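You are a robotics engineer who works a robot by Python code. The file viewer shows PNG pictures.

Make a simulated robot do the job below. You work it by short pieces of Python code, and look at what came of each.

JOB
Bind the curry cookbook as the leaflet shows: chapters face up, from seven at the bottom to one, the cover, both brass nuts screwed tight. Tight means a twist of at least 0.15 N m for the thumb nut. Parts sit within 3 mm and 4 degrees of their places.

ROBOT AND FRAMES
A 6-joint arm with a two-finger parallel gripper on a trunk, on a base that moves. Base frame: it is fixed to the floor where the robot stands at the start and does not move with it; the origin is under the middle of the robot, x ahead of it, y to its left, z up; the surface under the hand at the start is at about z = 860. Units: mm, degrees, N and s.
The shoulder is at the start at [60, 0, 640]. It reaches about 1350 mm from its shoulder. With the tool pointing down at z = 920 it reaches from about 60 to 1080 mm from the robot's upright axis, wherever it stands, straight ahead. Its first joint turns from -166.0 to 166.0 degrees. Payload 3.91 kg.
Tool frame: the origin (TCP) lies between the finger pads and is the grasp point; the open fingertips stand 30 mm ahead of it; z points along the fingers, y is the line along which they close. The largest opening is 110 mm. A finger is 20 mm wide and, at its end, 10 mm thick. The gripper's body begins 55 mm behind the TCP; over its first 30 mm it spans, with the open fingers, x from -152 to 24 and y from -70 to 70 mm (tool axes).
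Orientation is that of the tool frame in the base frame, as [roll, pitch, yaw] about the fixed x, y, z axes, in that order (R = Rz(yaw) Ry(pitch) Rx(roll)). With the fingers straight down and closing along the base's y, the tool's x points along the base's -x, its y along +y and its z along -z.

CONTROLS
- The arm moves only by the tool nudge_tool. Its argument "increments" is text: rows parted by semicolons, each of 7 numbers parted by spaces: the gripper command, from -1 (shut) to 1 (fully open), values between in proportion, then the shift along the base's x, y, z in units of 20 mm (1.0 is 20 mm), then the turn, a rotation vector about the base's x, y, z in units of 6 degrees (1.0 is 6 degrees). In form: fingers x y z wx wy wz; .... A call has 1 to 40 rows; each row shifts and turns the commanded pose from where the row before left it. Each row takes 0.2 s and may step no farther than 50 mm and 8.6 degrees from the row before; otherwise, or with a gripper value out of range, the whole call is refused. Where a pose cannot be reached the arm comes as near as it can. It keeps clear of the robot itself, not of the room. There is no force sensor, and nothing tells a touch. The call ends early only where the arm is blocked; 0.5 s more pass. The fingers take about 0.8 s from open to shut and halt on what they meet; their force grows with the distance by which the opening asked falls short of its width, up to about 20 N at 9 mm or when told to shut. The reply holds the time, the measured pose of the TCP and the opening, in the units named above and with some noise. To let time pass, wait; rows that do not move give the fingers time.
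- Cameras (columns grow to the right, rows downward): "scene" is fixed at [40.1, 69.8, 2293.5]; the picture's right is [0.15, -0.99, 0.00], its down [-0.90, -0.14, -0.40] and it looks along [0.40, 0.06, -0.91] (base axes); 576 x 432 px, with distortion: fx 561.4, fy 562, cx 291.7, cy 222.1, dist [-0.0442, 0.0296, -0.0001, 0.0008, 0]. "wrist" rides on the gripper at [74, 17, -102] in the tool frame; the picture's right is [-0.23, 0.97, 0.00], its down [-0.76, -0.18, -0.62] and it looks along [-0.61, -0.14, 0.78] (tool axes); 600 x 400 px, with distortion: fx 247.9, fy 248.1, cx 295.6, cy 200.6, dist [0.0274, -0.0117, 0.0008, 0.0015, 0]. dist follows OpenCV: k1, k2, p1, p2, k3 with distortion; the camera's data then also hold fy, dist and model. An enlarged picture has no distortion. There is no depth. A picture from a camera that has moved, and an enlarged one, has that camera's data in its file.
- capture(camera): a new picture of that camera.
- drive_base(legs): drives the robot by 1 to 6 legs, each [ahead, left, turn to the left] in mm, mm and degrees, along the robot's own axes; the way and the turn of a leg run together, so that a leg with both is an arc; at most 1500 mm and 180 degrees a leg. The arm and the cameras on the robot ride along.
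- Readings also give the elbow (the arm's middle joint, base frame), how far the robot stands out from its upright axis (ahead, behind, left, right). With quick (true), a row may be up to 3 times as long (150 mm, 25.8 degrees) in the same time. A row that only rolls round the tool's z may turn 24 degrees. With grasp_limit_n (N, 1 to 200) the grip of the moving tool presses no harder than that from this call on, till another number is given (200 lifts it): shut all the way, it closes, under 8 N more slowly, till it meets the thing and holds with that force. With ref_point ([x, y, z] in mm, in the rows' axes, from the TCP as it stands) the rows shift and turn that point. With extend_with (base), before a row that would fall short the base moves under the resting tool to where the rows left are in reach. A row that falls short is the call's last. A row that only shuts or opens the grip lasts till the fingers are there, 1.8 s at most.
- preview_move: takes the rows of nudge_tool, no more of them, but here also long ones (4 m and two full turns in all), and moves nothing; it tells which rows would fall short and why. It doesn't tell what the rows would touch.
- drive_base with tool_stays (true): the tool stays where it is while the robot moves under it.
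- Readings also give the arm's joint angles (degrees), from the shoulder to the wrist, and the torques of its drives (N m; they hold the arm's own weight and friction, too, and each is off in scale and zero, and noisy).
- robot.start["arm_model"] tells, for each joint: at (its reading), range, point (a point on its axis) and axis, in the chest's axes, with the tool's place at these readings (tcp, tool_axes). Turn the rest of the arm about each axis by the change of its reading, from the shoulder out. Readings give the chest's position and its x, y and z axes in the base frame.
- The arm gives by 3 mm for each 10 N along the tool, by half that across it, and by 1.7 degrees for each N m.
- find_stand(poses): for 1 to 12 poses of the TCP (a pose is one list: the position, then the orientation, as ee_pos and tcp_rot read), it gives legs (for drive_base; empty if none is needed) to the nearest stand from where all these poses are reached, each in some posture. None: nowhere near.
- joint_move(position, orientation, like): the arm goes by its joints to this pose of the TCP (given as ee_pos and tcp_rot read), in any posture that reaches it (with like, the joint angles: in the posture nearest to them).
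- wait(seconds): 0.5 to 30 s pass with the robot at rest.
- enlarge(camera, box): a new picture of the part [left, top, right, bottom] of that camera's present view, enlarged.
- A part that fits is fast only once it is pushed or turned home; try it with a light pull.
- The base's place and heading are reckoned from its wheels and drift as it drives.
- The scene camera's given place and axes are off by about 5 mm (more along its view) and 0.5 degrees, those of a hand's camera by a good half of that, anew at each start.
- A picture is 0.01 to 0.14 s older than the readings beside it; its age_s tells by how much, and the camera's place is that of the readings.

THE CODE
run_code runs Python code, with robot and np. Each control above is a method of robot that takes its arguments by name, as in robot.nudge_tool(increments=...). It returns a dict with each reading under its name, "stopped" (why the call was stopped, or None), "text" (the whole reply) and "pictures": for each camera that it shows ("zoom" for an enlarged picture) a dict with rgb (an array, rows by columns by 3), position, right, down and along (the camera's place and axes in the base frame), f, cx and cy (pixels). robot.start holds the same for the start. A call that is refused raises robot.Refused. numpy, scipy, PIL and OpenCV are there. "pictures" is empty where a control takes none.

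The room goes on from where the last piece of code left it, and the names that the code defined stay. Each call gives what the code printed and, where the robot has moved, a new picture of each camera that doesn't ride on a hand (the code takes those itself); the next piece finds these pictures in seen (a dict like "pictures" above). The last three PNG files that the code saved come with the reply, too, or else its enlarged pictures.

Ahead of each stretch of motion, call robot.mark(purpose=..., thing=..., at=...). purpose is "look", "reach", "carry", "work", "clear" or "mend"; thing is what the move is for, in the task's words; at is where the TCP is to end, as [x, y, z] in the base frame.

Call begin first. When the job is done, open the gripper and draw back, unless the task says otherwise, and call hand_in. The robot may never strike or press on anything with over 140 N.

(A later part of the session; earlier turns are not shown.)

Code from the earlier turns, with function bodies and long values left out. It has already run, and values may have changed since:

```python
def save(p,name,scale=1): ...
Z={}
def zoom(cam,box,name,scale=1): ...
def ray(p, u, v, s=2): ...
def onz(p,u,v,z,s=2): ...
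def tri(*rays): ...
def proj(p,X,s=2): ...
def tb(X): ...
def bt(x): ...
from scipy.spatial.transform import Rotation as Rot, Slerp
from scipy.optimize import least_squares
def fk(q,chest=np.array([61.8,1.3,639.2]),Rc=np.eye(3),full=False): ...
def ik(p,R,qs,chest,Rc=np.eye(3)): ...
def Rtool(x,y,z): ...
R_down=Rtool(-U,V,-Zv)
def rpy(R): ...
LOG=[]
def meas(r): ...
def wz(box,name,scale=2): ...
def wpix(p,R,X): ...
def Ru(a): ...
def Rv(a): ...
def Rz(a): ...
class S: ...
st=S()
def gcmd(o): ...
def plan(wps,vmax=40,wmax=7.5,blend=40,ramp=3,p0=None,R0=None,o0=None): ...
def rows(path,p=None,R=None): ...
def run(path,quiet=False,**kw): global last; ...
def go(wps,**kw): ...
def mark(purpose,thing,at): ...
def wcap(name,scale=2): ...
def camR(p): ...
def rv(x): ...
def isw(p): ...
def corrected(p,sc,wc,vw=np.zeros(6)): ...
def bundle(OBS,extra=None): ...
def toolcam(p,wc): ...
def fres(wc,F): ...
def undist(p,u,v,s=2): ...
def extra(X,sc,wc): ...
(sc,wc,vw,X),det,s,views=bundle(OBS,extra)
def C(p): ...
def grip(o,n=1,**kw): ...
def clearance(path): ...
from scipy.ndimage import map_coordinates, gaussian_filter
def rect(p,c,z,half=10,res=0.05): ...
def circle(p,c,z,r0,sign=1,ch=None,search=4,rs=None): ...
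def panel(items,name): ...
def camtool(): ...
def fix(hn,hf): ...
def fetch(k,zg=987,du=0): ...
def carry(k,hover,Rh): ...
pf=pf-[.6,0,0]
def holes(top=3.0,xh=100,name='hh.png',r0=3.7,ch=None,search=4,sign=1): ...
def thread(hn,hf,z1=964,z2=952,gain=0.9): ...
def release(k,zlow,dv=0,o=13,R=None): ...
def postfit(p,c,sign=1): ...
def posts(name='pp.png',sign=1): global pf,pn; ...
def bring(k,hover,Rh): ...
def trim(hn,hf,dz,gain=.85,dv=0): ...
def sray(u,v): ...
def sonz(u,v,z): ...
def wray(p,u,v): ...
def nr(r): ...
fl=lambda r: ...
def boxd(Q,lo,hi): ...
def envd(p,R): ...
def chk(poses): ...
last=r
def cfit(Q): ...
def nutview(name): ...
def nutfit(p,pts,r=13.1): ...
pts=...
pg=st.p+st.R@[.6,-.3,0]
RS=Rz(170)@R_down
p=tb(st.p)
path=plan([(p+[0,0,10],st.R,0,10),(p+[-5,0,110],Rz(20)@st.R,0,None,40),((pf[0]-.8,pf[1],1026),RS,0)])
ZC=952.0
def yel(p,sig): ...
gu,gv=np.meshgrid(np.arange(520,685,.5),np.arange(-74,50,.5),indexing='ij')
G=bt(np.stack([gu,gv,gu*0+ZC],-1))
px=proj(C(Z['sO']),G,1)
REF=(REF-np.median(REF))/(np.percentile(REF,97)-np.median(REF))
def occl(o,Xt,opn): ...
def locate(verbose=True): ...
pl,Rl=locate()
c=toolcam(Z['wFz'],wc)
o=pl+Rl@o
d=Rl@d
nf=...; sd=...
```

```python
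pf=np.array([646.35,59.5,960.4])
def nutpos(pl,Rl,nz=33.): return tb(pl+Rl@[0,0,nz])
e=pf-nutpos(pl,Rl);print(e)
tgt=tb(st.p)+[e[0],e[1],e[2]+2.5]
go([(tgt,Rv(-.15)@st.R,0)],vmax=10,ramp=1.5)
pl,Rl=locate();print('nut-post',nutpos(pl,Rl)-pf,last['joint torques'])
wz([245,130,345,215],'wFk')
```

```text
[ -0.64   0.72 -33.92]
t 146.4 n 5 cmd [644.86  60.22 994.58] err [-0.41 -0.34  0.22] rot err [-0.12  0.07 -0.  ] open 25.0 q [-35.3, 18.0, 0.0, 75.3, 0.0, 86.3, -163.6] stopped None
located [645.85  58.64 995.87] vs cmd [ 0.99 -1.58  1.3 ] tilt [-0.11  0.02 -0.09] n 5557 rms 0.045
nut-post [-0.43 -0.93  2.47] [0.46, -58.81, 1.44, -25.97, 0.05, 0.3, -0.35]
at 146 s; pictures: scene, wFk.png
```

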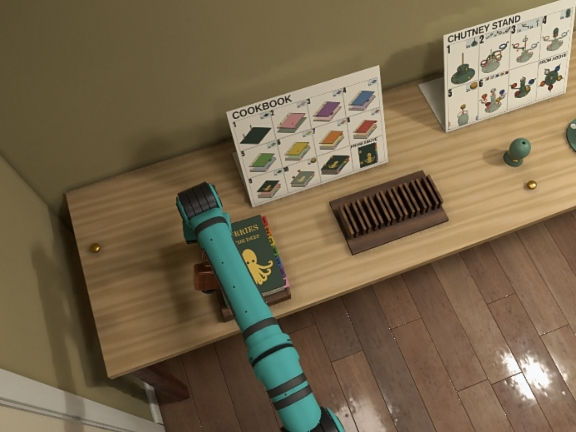

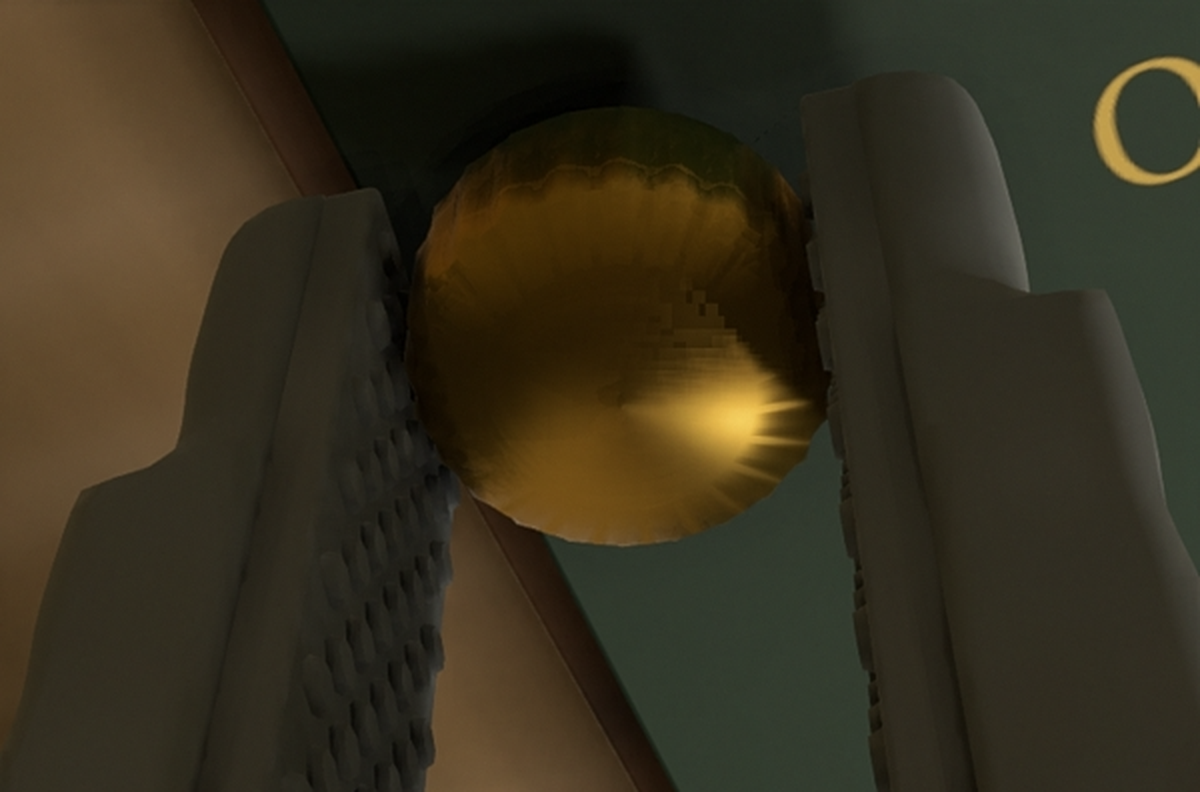

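```python
p=tb(st.p)+[.35,.75,0]
run([(bt(p+[0,0,dz]),st.R,0) for dz in (-.8,-2.5,-4.5,-6.5)])
pl,Rl=locate();print('nut-post',nutpos(pl,Rl)-pf,last['joint torques'])
wz([245,130,345,215],'wFk2')
```

```text
t 147.7 n 4 cmd [645.21  60.97 988.08] err [0.03 1.34 0.82] rot err [-0.03 -0.05 -0.  ] open 25.1 q [-35.4, 18.1, 0.0, 75.9, -0.1, 85.6, -163.5] stopped None
located [646.83  59.24 989.45] vs cmd [ 1.62 -1.72  1.38] tilt [-0.14 -0.05 -0.29] n 5271 rms 0.045
nut-post [ 0.6  -0.33 -3.95] [-1.96, -62.55, 1.76, -26.09, 0.29, 0.63, -0.14]
at 148 s; pictures: scene, wFk2.png
```

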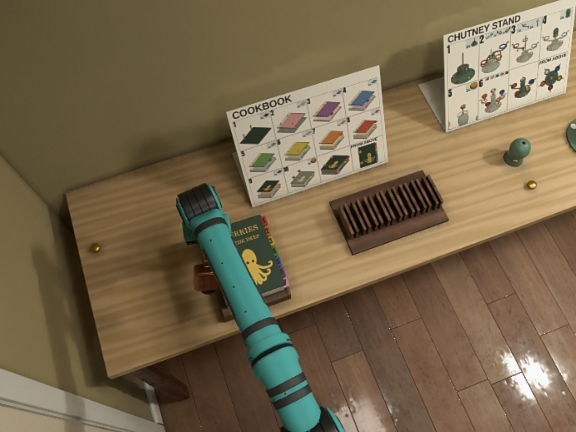

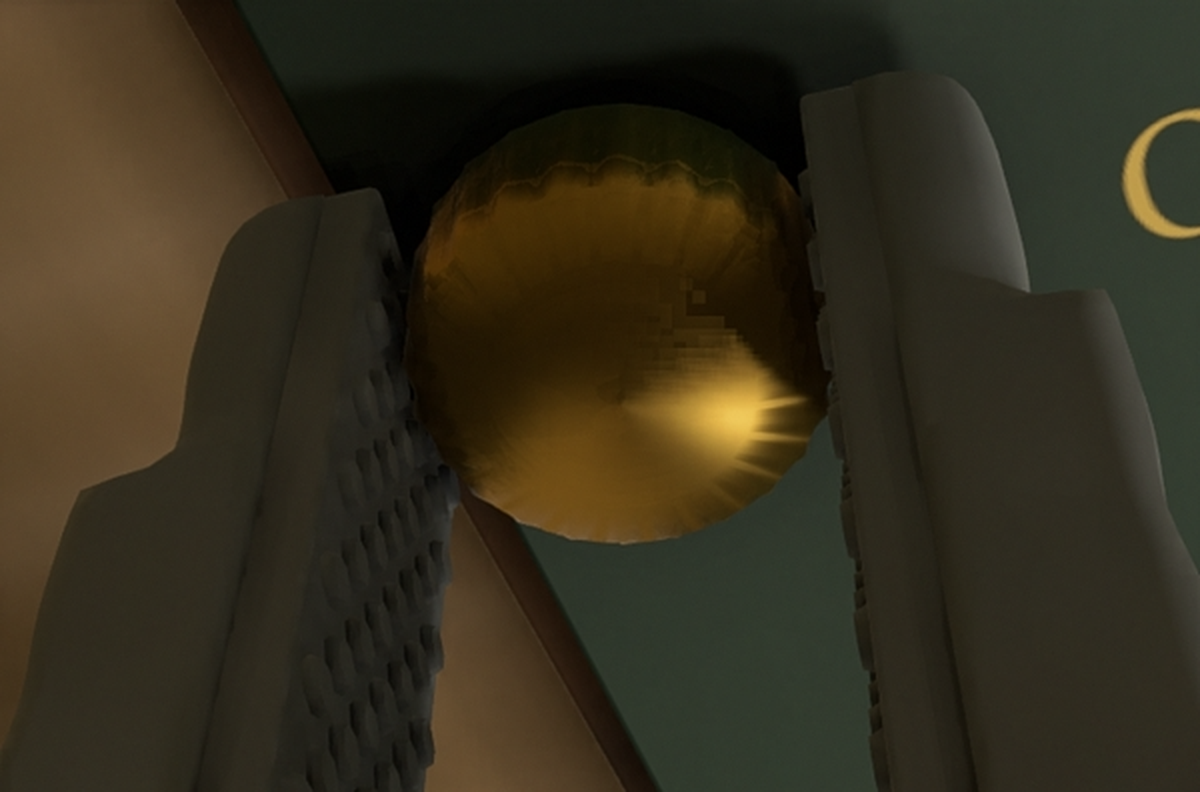

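```python
mark('work','first brass nut',(pf[0],pf[1],985))
p=tb(st.p)+[-.3,0,0]
run([(bt(p+[0,0,dz]),st.R,0) for dz in (-1,-2)])
pl,Rl=locate();print('nut-post',nutpos(pl,Rl)-pf,last['joint torques'])
wz([245,130,345,215],'wFk3')
```

```text
t 148.2 n 2 cmd [644.91  60.97 986.08] err [0.24 1.39 2.82] rot err [-0.03 -0.05 -0.  ] open 25.0 q [-35.4, 18.1, 0.0, 75.9, -0.1, 85.5, -163.5] stopped None
located [646.79  59.24 989.41] vs cmd [ 1.89 -1.73  3.34] tilt [-0.13 -0.11 -0.3 ] n 5268 rms 0.045
nut-post [ 0.59 -0.34 -3.99] [-1.31, -59.24, 1.43, -23.24, 0.27, 0.98, -0.22]
at 148 s; pictures: scene, wFk3.png
```

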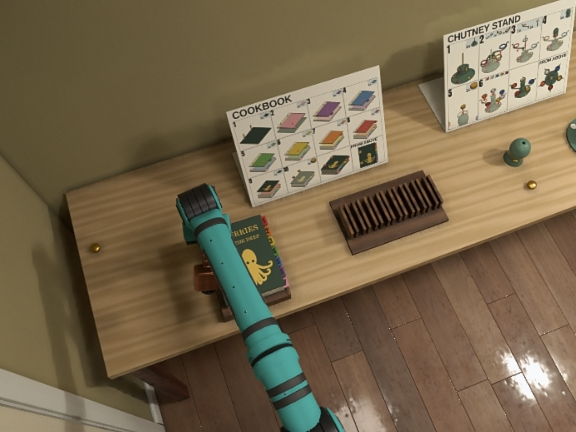

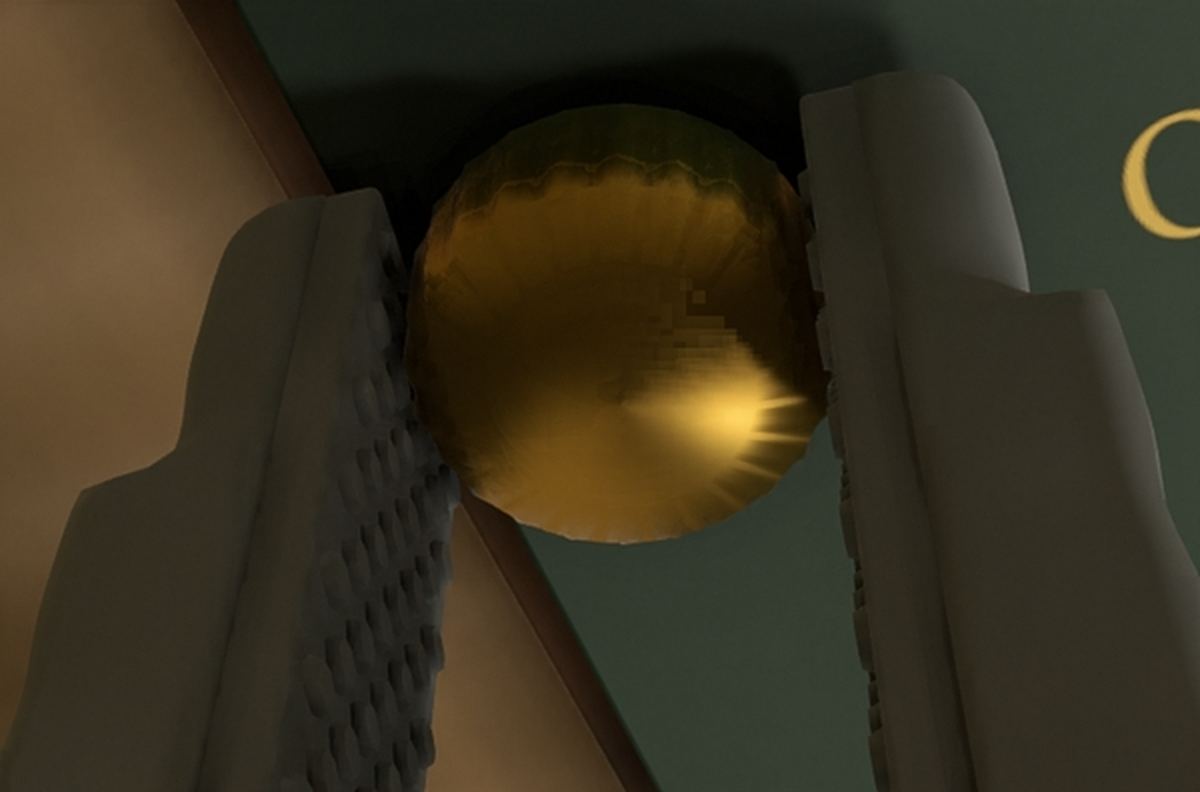

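```python
def roll(deg,step=20,o=0,ease=True):
    """turn clockwise (seen from above) about the tool's z"""
    n=max(1,int(np.ceil(abs(deg)/step))+(1 if ease and abs(deg)>step else 0))
    w=np.ones(n)
    if ease and n>2: w[0]=w[-1]=.5
    a=np.cumsum(w)/w.sum()*deg
    return [(st.p,st.R@Rz(x),o) for x in a]
run(roll(120))
pl,Rl=locate();print('nut-post',nutpos(pl,Rl)-pf,last['joint torques'])
wz([245,130,345,215],'wFk4')
```

```text
t 150.1 n 7 cmd [644.91  60.97 986.08] err [0.29 1.47 2.42] rot err [-0.22  0.2   0.3 ] open 25.0 q [-35.4, 18.2, 0.0, 75.8, -0.2, 85.8, -43.7] stopped None
located [646.11  59.57 989.23] vs cmd [ 1.2  -1.4   3.15] tilt [-0.19  0.23  0.01] n 4272 rms 0.039
nut-post [-0.29 -0.04 -4.17] [-2.61, -56.84, 1.1, -25.91, 0.58, -0.04, -0.28]
at 150 s; pictures: scene, wFk4.png
```

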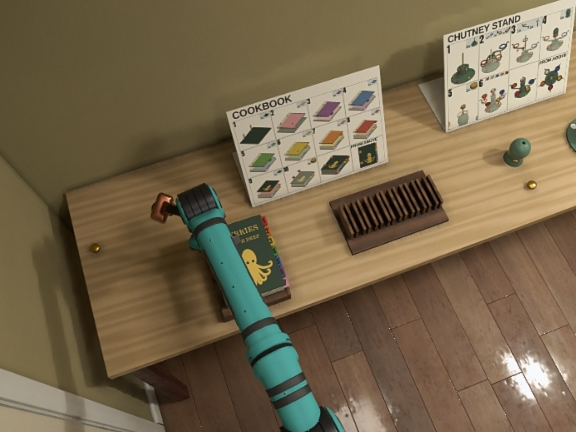

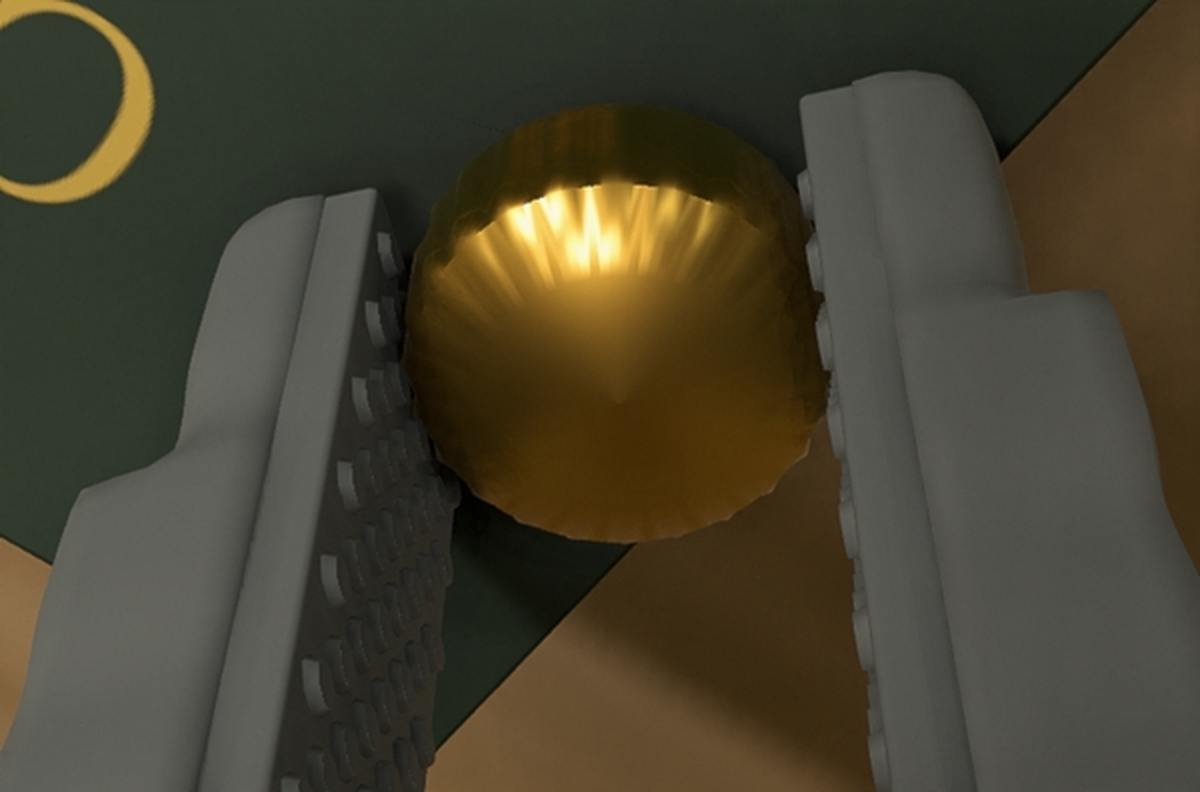

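```python
run(roll(202.5,22))
pl,Rl=locate();print('nut-post',nutpos(pl,Rl)-pf,last['joint torques'])
wz([245,130,345,215],'wFk5')
```

```text
t 152.7 n 11 cmd [644.91  60.97 986.08] err [ 0.3  -0.14  0.62] rot err [-0.31 -0.35 -0.1 ] open 25.0 q [-35.4, 18.0, 0.0, 76.1, -0.3, 85.3, 159.1] stopped None
located [646.86  59.63 988.48] vs cmd [ 1.95 -1.33  2.41] tilt [-0.29 -0.27 -0.3 ] n 3449 rms 0.039
nut-post [ 0.75 -0.03 -4.91] [0.46, -58.44, 1.47, -23.14, -0.02, 1.08, -0.26]
at 153 s; pictures: scene, wFk5.png
```

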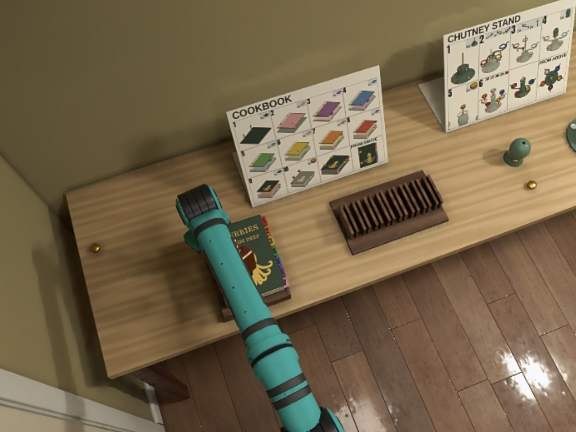

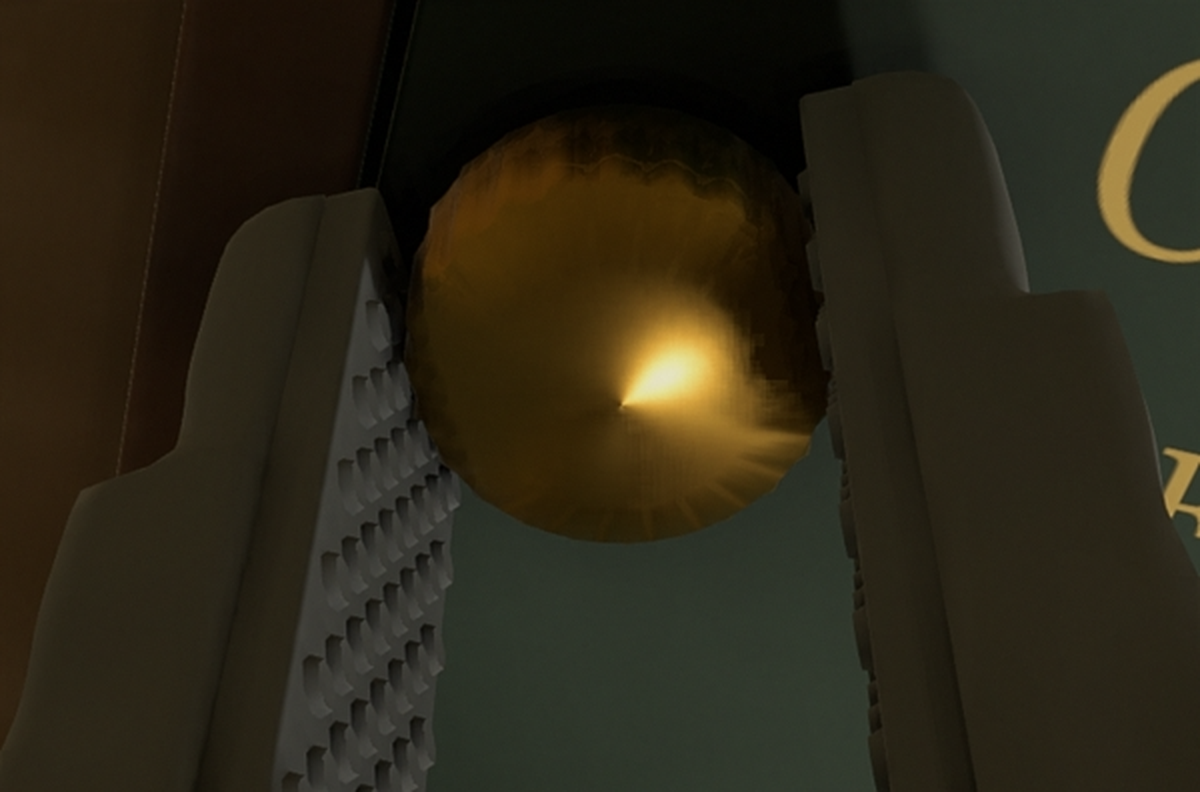

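```python
def regrip(dz=-.6,to=-165,shift=(0,0)):
    j=last['joint angles'][6]
    path=[(st.p,st.R,36)]+roll(to-j,23,36)
    p=st.p+bt((shift[0],shift[1],dz));R=path[-1][1]
    return path+[(p,R,36),(p,R,0)]
def stroke(deg,pre,lim):
    p,R,_=pre[-1];sp,sR=st.p,st.R;st.p,st.R=p,R;fw=roll(deg,23);st.p,st.R=sp,sR
    run(pre+fw,grasp_limit_n=lim)
def report(name,post):
    pl,Rl=locate(False);pz=wz([245,130,345,215],name)
    c=toolcam(pz,wc)
    print('tool',tb(pl),'-post',tb(pl)[:2]-post[:2],'vs cmd',tb(pl-st.p),'torques',last['joint torques']);return pl,Rl
for i in range(2):
    stroke(330,regrip(),11)
    report('wS%d'%i,pf)
    if last['joint torques'][6]>-0.1: break
```

```text
t 161.9 n 35 cmd [644.91  60.97 985.48] err [ 1.87 -0.21 -1.28] rot err [-0.09  0.11  0.1 ] open 25.5 q [-35.4, 18.1, 0.0, 76.1, -0.2, 85.5, 164.7] stopped None
tool [647.07  59.5  986.56] -post [0.72 0.  ] vs cmd [ 2.16 -1.47  1.09] torques [1.68, -64.59, 1.53, -30.5, -0.23, 0.16, -0.31]
t 170.6 n 35 cmd [644.91  60.97 984.88] err [ 1.65  0.02 -0.98] rot err [-0.19  0.08 -0.  ] open 25.4 q [-35.4, 18.1, 0.0, 76.2, -0.3, 85.3, 165.1] stopped None
tool [646.96  59.52 986.4 ] -post [0.61 0.02] vs cmd [ 2.06 -1.45  1.52] torques [1.39, -62.78, 1.62, -29.1, -0.3, 0.53, -0.27]
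at 171 s; pictures: scene, wS0.png, wS1.png
```

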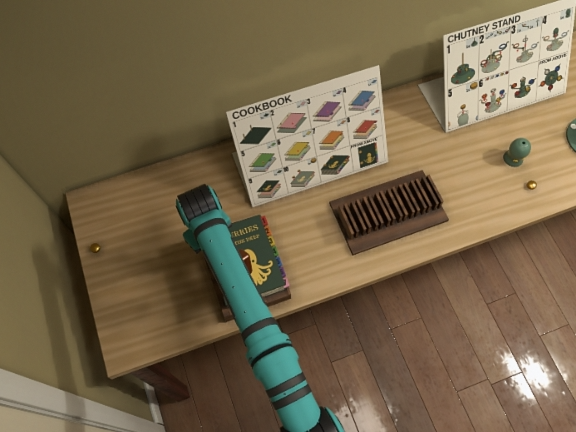

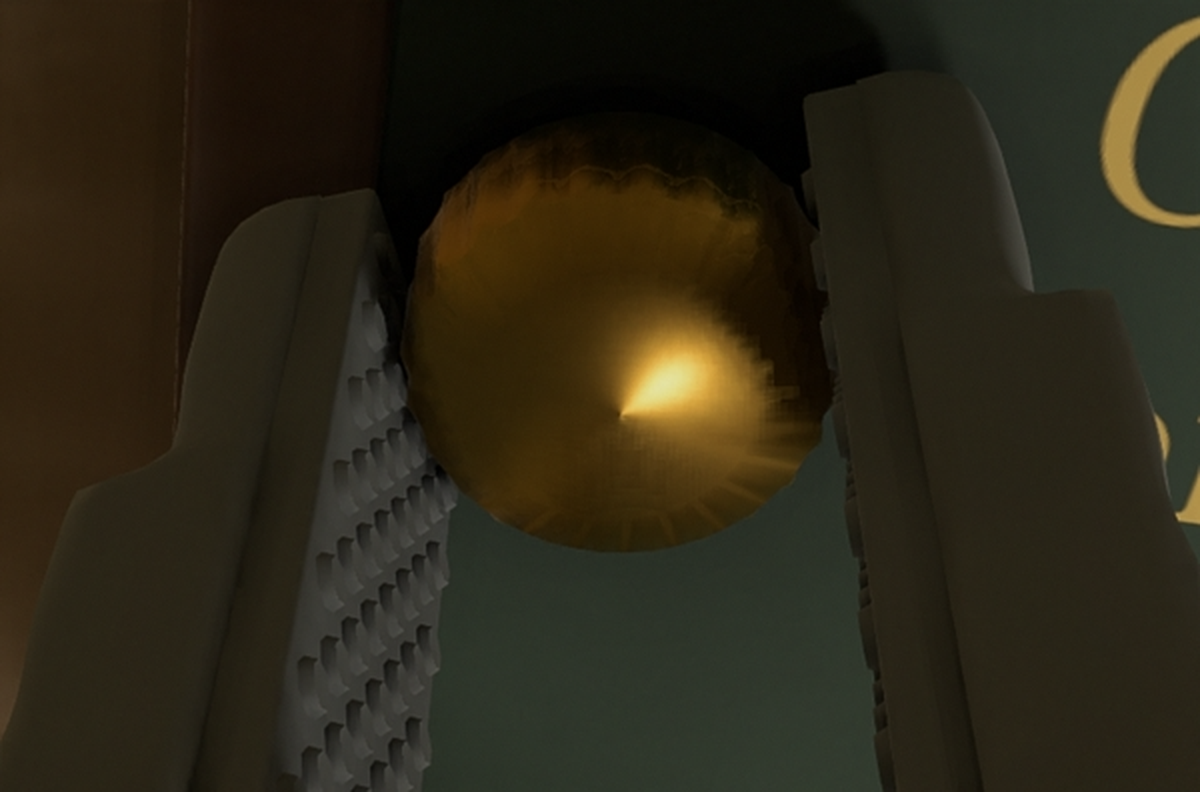

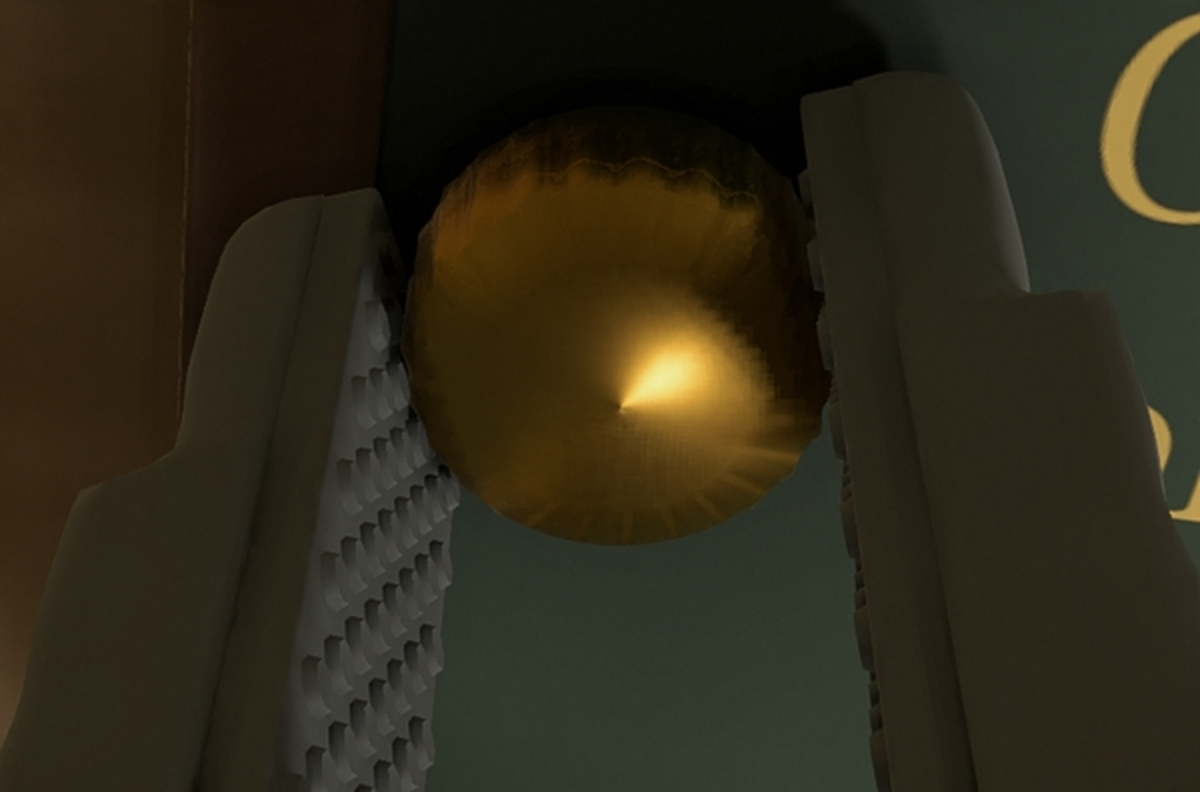

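```python
def apexz(name,px,pl,Rl,post):
    o,d=ray(toolcam(Z[name],wc),*px);o=tb(pl+Rl@o);d=tb(Rl@d)
    t=((post[:2]-o[:2])@d[:2])/(d[:2]@d[:2]);return (o+t*d)[2]
stroke(330,regrip(-.9),11)
pl,Rl=report('wS2',pf)
```

```text
t 179.0 n 35 cmd [644.91  60.97 983.98] err [-1.13 -0.25  0.32] rot err [-0.02 -0.07 -0.2 ] open 25.3 q [-35.4, 18.0, 0.0, 76.3, -0.2, 85.2, 165.2] stopped None
tool [646.43  59.33 986.66] -post [ 0.08 -0.17] vs cmd [ 1.52 -1.64  2.68] torques [-3.17, -61.91, 1.25, -26.67, 0.66, 0.61, -0.24]
at 179 s; pictures: scene, wS2.png
```

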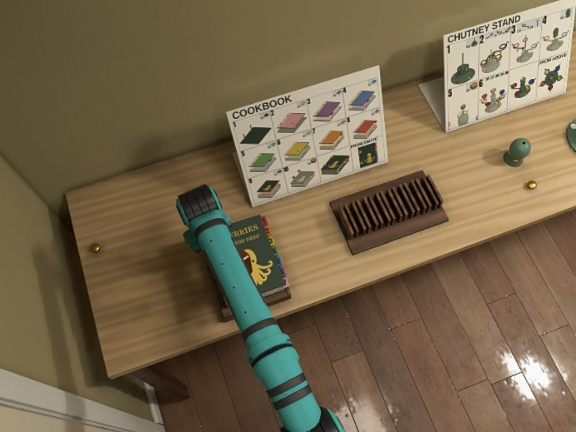

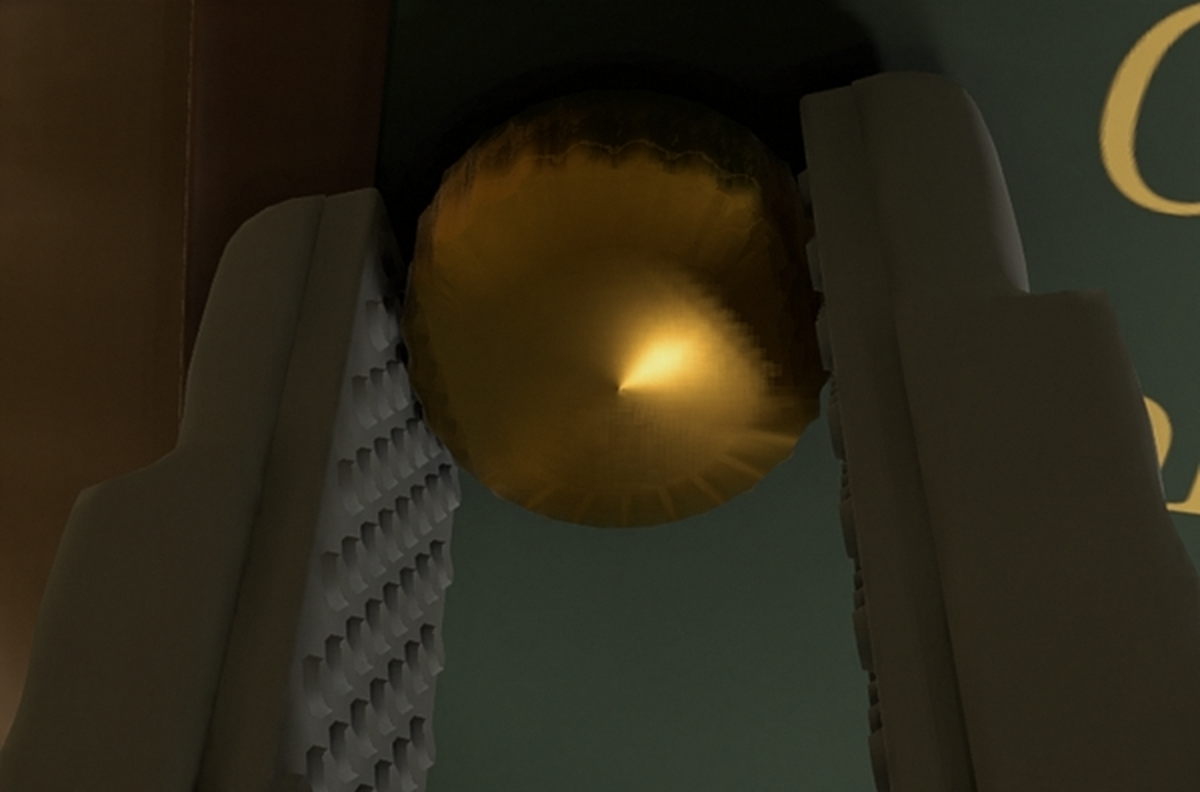

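```python
def knurl(pz,nz=None):
    """phase of the 24 knurls against the fingers, from the rim's far side"""
    c=toolcam(pz,wc);I=pz['rgb'].astype(float);I=I[...,0]-I[...,2]
    a=np.radians(np.arange(120,240,.5));best=None
    e=np.stack([np.cos(a),np.sin(a),0*a],1);rs=np.arange(11,15.5,.05)
    P=e[:,None,:]*rs[None,:,None]+[0,0,21];q=proj(c,P,1)
    Vv=map_coordinates(gaussian_filter(I,.7),[q[...,1],q[...,0]],order=1);g=np.abs(np.gradient(Vv,axis=1))
    rr=rs[gaussian_filter(g,(1,1.5)).argmax(1)];res=rr-np.polyval(np.polyfit(a,rr,3),a);res=np.clip(res,-.4,.4)
    z=np.sum(res*np.exp(24j*a));return round(np.degrees(np.angle(z))/24%15,1),round(abs(z)*2/len(a),2)
print([knurl(Z[n]) for n in ('wN1k','wFk','wFk4','wFk5','wS0','wS1','wS2')])
TQ=[]
stroke(82.5,regrip(-.3),14)
pl,Rl=report('wT0',pf);print(knurl(Z['wT0']))
for i in range(1,4):
    if last['joint torques'][6]>-0.1: break
    run(roll(82.5,21))
    pl,Rl=report('wT%d'%i,pf);print(knurl(Z['wT%d'%i]))
```

```text
[(np.float64(0.1), np.float64(0.03)), (np.float64(12.0), np.float64(0.03)), (np.float64(9.2), np.float64(0.06)), (np.float64(11.6), np.float64(0.02)), (np.float64(8.0), np.float64(0.03)), (np.float64(5.4), np.float64(0.04)), (np.float64(2.9), np.float64(0.06))]
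t 185.2 n 24 cmd [644.91  60.97 983.68] err [-0.5  -0.15  0.92] rot err [ 0.5   0.04 -0.2 ] open 25.6 q [-35.2, 18.1, 0.0, 76.1, 0.4, 85.5, -82.7] stopped None
tool [646.27  59.56 987.03] -post [-0.08  0.06] vs cmd [ 1.37 -1.41  3.36] torques [4.05, -61.69, 1.58, -26.08, -0.79, 0.49, -0.21]
(np.float64(4.4), np.float64(0.06))
t 186.8 n 5 cmd [644.91  60.97 983.68] err [-0.7  -0.49  0.72] rot err [-0.16 -0.17  0.2 ] open 24.7 q [-35.4, 18.0, 0.0, 76.3, -0.2, 85.0, -0.4] stopped None
tool [646.14  59.76 986.75] -post [-0.21  0.26] vs cmd [ 1.24 -1.21  3.08] torques [-0.91, -58.76, 1.55, -23.46, 0.26, 0.61, -0.19]
(np.float64(5.1), np.float64(0.05))
t 188.2 n 5 cmd [644.91  60.97 983.68] err [ 1.37 -0.28  0.32] rot err [0.24 0.   0.1 ] open 25.6 q [-35.3, 18.1, 0.0, 76.3, 0.2, 85.2, 82.1] stopped None
tool [646.72  60.53 986.22] -post [0.37 1.03] vs cmd [ 1.81 -0.44  2.54] torques [2.64, -58.23, 1.82, -24.58, -1.0, 0.69, -0.16]
(np.float64(11.0), np.float64(0.08))
t 190.1 n 5 cmd [644.91  60.97 983.68] err [ 0.43 -0.32 -0.38] rot err [-0.26  0.26  0.5 ] open 25.3 q [-35.3, 18.2, 0.0, 76.1, -0.3, 85.5, 164.3] stopped None
tool [647.1   59.37 986.51] -post [ 0.75 -0.13] vs cmd [ 2.19 -1.59  2.83] torques [1.09, -55.37, 1.44, -22.79, -0.18, 0.46, -0.21]
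(np.float64(2.8), np.float64(0.06))
at 190 s; pictures: scene, wT1.png, wT2.png, wT3.png
```

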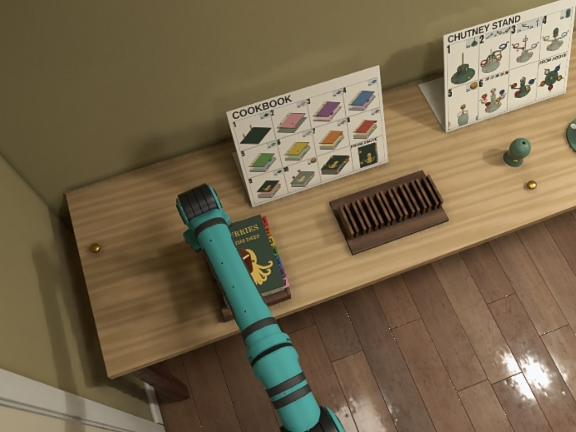

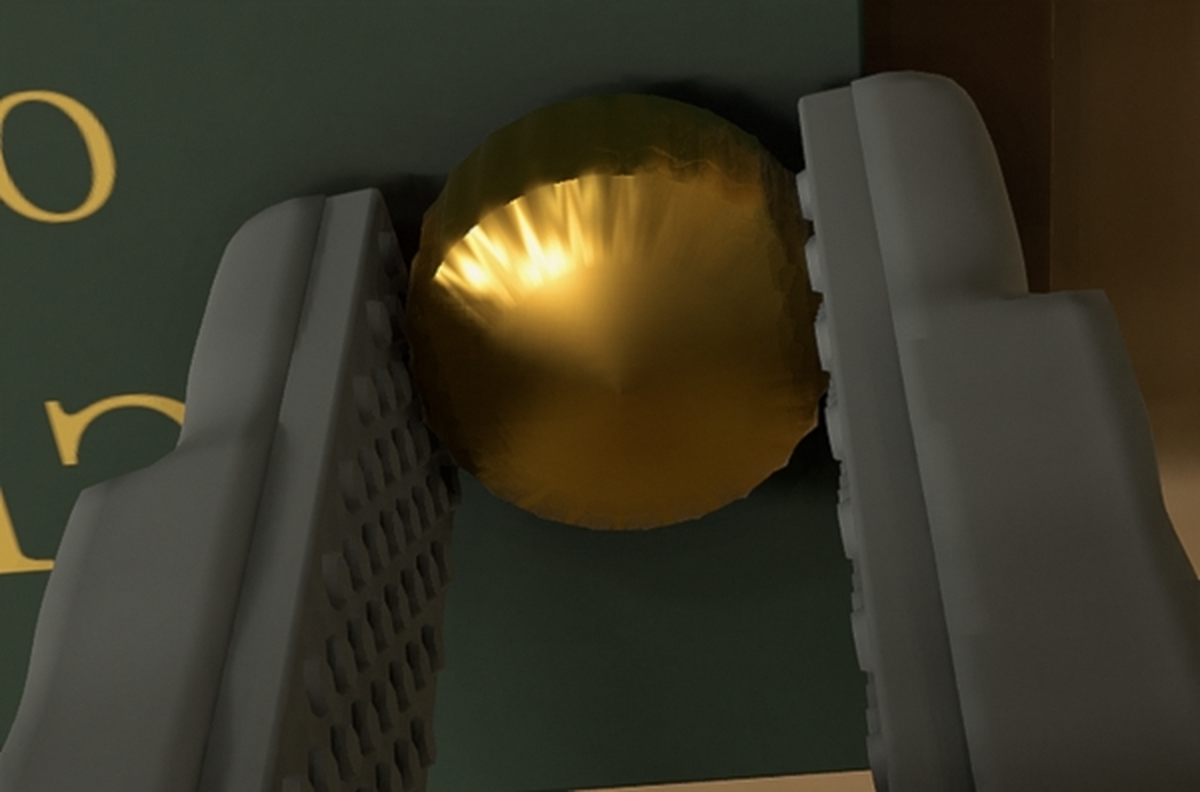

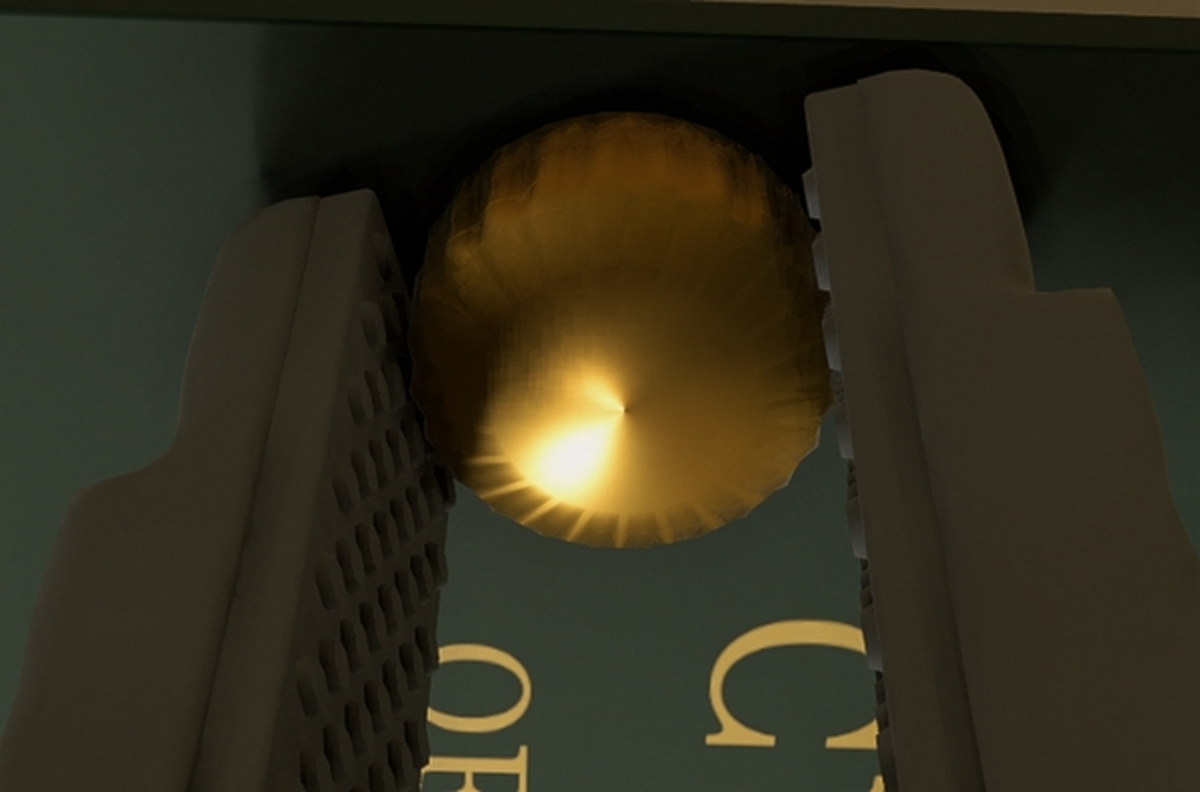

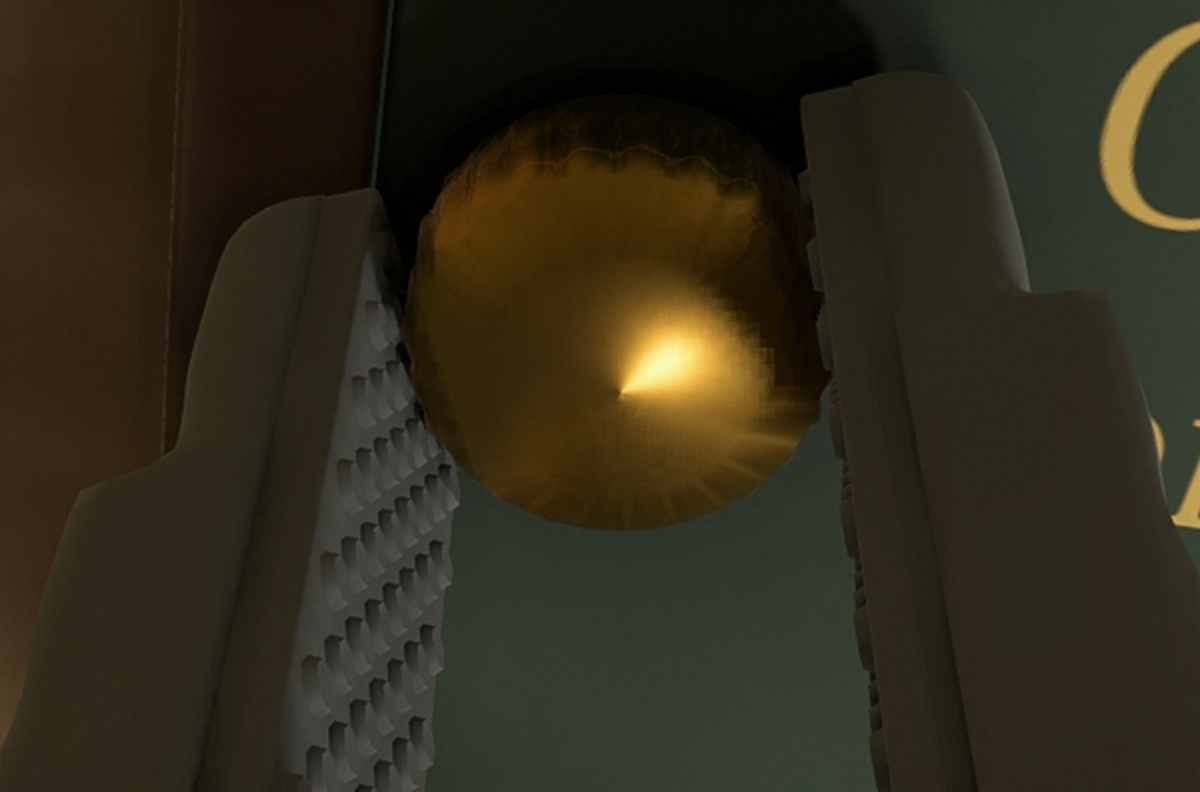

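```python
stroke(67.5,regrip(0),14)
pl,Rl=report('wU0',pf)
for i in range(1,3):
    if last['joint torques'][6]>-0.1: break
    run(roll(67.5,21))
    pl,Rl=report('wU%d'%i,pf)
```

```text
t 196.1 n 23 cmd [644.91  60.97 983.68] err [1.3  0.22 0.12] rot err [-0.34 -0.14  0.3 ] open 25.8 q [-35.4, 18.2, 0.0, 76.2, -0.3, 85.2, -97.2] stopped None
tool [646.18  59.69 985.23] -post [-0.17  0.19] vs cmd [ 1.28 -1.28  1.56] torques [0.64, -57.43, 1.66, -25.68, 0.13, 0.31, -0.15]
t 197.6 n 5 cmd [644.91  60.97 983.68] err [ 1.32 -0.37 -1.08] rot err [-0.18 -0.11  0.4 ] open 25.4 q [-35.4, 18.1, 0.0, 76.4, -0.1, 85.1, -29.9] stopped None
tool [645.98  59.51 984.96] -post [-0.37  0.01] vs cmd [ 1.07 -1.45  1.28] torques [0.19, -60.17, 1.44, -25.85, 0.13, 0.24, -0.09]
at 198 s; pictures: scene, wU0.png, wU1.png
```

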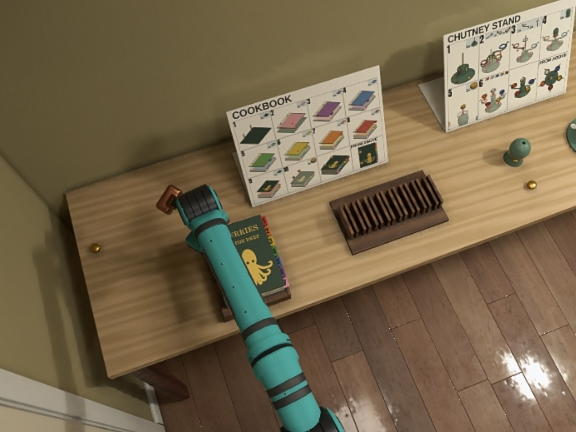

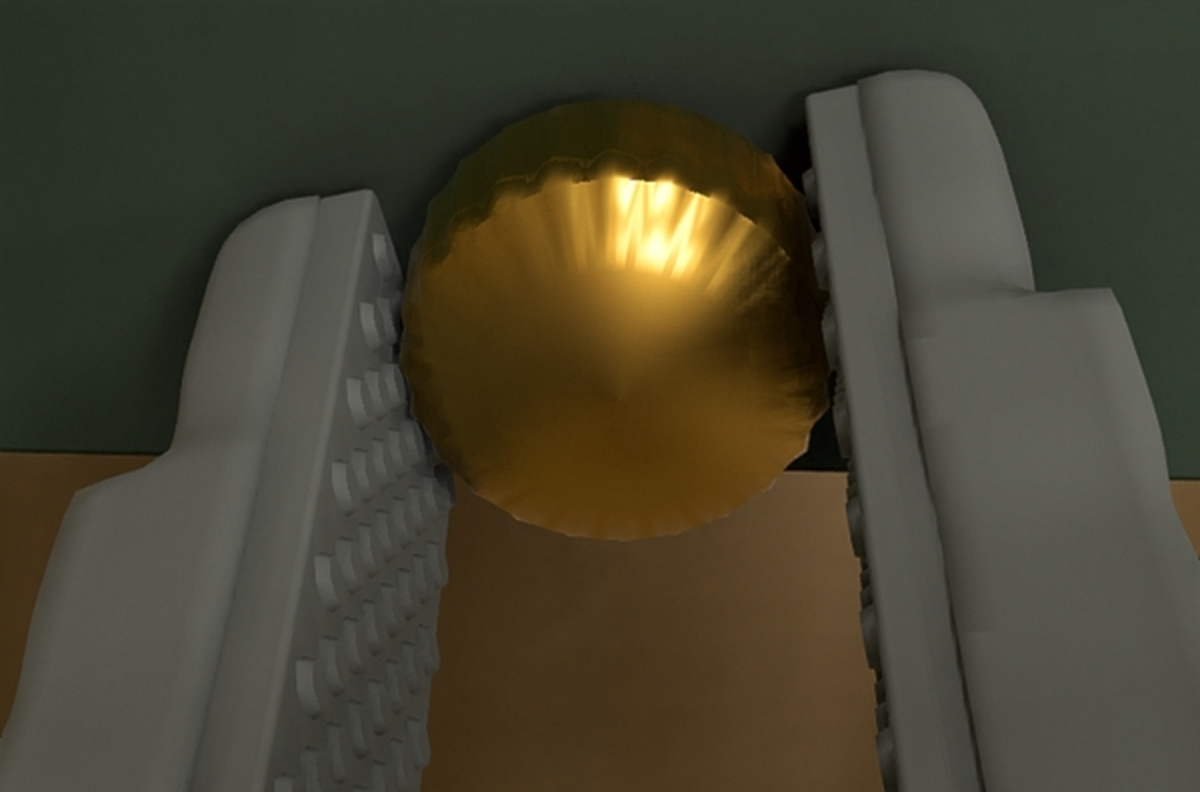

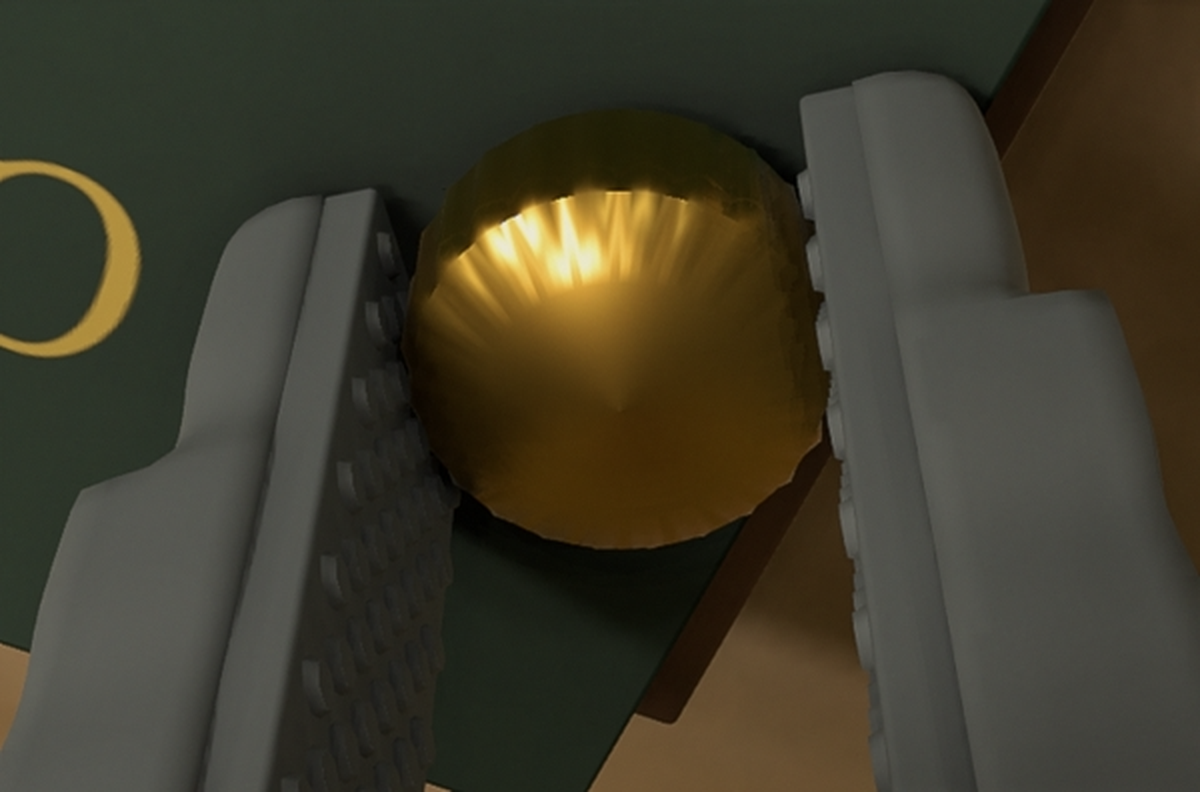

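```python
def rimtrace(pz):
    c=toolcam(pz,wc);I=np.log(gaussian_filter(pz['rgb'].astype(float),(.6,.6,0))+6)
    a=np.radians(np.arange(135,245,.5));e=np.stack([np.cos(a),np.sin(a),0*a],1);rs=np.arange(10.5,16,.04)
    q=proj(c,e[:,None,:]*rs[None,:,None]+[0,0,21],1)
    Pm=np.stack([map_coordinates(I[...,k],[q[...,1],q[...,0]],order=3) for k in range(3)],-1)
    g=np.linalg.norm(np.gradient(Pm,axis=1),axis=2);g=gaussian_filter(g,(.7,1));g/=g.max(1,keepdims=True)
    # smooth path through the edge map
    cost=-g[0].copy();bk=[]
    J=np.arange(len(rs));pen=0.06*(J[:,None]-J[None,:])**2
    for i in range(1,len(a)):
        m=cost[None,:]+pen;b=m.argmin(1);bk.append(b);cost=m.min(1)-g[i]
    j=[cost.argmin()]
    for b in bk[::-1]: j.append(b[j[-1]])
    rr=rs[np.array(j[::-1])]
    ctr,r0,_=cfit(e[:,:2]*rr[:,None]);d=e[:,:2]*rr[:,None]-ctr;ang=np.arctan2(d[:,1],d[:,0]);res=np.linalg.norm(d,axis=1)-r0
    res-=gaussian_filter(res,14);z=np.sum(res*np.exp(24j*ang))
    return round(float(np.degrees(np.angle(z))/24%15),1),round(float(abs(z)*2/len(a)),3),np.round(ctr,1),round(float(r0),2)
for n in ('wN1k','wFk','wFk2','wFk4','wFk5','wS0','wS1','wS2','wT0','wT1','wT2','wT3','wU0','wU1'): print(n,rimtrace(Z[n]))
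print([ (l[2]['clock'],l[2]['joint torques'][6]) for l in LOG[-22:]])
```

```text
wN1k (11.6, 0.08, array([-1.2, -0.3]), 12.8)
wFk (11.7, 0.052, array([-1.4, -0.4]), 12.59)
wFk2 (11.8, 0.053, array([-1.1, -0.5]), 12.71)
wFk4 (11.0, 0.067, array([-1.1, -0.4]), 12.72)
wFk5 (10.0, 0.029, array([-1.1, -0.4]), 12.65)
wS0 (2.1, 0.035, array([-1.7, -0.5]), 12.74)
wS1 (2.0, 0.032, array([-1.2, -0.4]), 12.71)
wS2 (1.7, 0.03, array([-0. , -0.2]), 12.55)
wT0 (2.7, 0.069, array([ 0.3, -0.3]), 12.5)
wT1 (4.7, 0.053, array([-0.2, -0.1]), 12.62)
wT2 (5.2, 0.031, array([-1.5, -0.3]), 12.67)
wT3 (2.3, 0.026, array([-0.2, -0.2]), 12.56)
wU0 (10.8, 0.081, array([-0.7, -0.5]), 12.71)
wU1 (4.1, 0.078, array([-1.3, -0.4]), 12.96)
[(125.0, -0.3), (126.9, -0.4), (128.9, -0.35), (136.7, -0.27), (138.8, -0.23), (140.2, -0.25), (141.5, -0.26), (144.9, -0.24), (146.4, -0.35), (147.7, -0.14), (148.2, -0.22), (150.1, -0.28), (152.7, -0.26), (161.9, -0.31), (170.6, -0.27), (179.0, -0.24), (185.2, -0.21), (186.8, -0.19), (188.2, -0.16), (190.1, -0.21), (196.1, -0.15), (197.6, -0.09)]
at 198 s; pictures: none, as the robot has not moved
```

```python
run([(st.p,st.R,0)]+roll(37.5,9),grasp_limit_n=200)
pl,Rl=report('wU2',pf);print(rimtrace(Z['wU2']))
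tq=[last['joint torques'][6]]
for i in range(2): tq.append(robot.wait(seconds=.5)['joint torques'][6])
print(tq,last['joint angles'])
```

```text
t 199.7 n 7 cmd [644.91  60.97 983.68] err [ 1.28 -0.23 -0.68] rot err [-0.31 -0.04  0.3 ] open 25.1 q [-35.4, 18.1, 0.0, 76.4, -0.2, 85.1, 7.7] stopped None
tool [646.13  59.83 985.15] -post [-0.22  0.33] vs cmd [ 1.22 -1.14  1.48] torques [1.28, -59.56, 1.33, -26.88, -0.45, -0.09, -0.21]
(11.5, 0.058, array([-1.2, -0.3]), 12.83)
[-0.21, -0.17, -0.16] [-35.4, 18.1, 0.0, 76.4, -0.2, 85.1, 7.7]
at 201 s; pictures: scene, wU2.png
```

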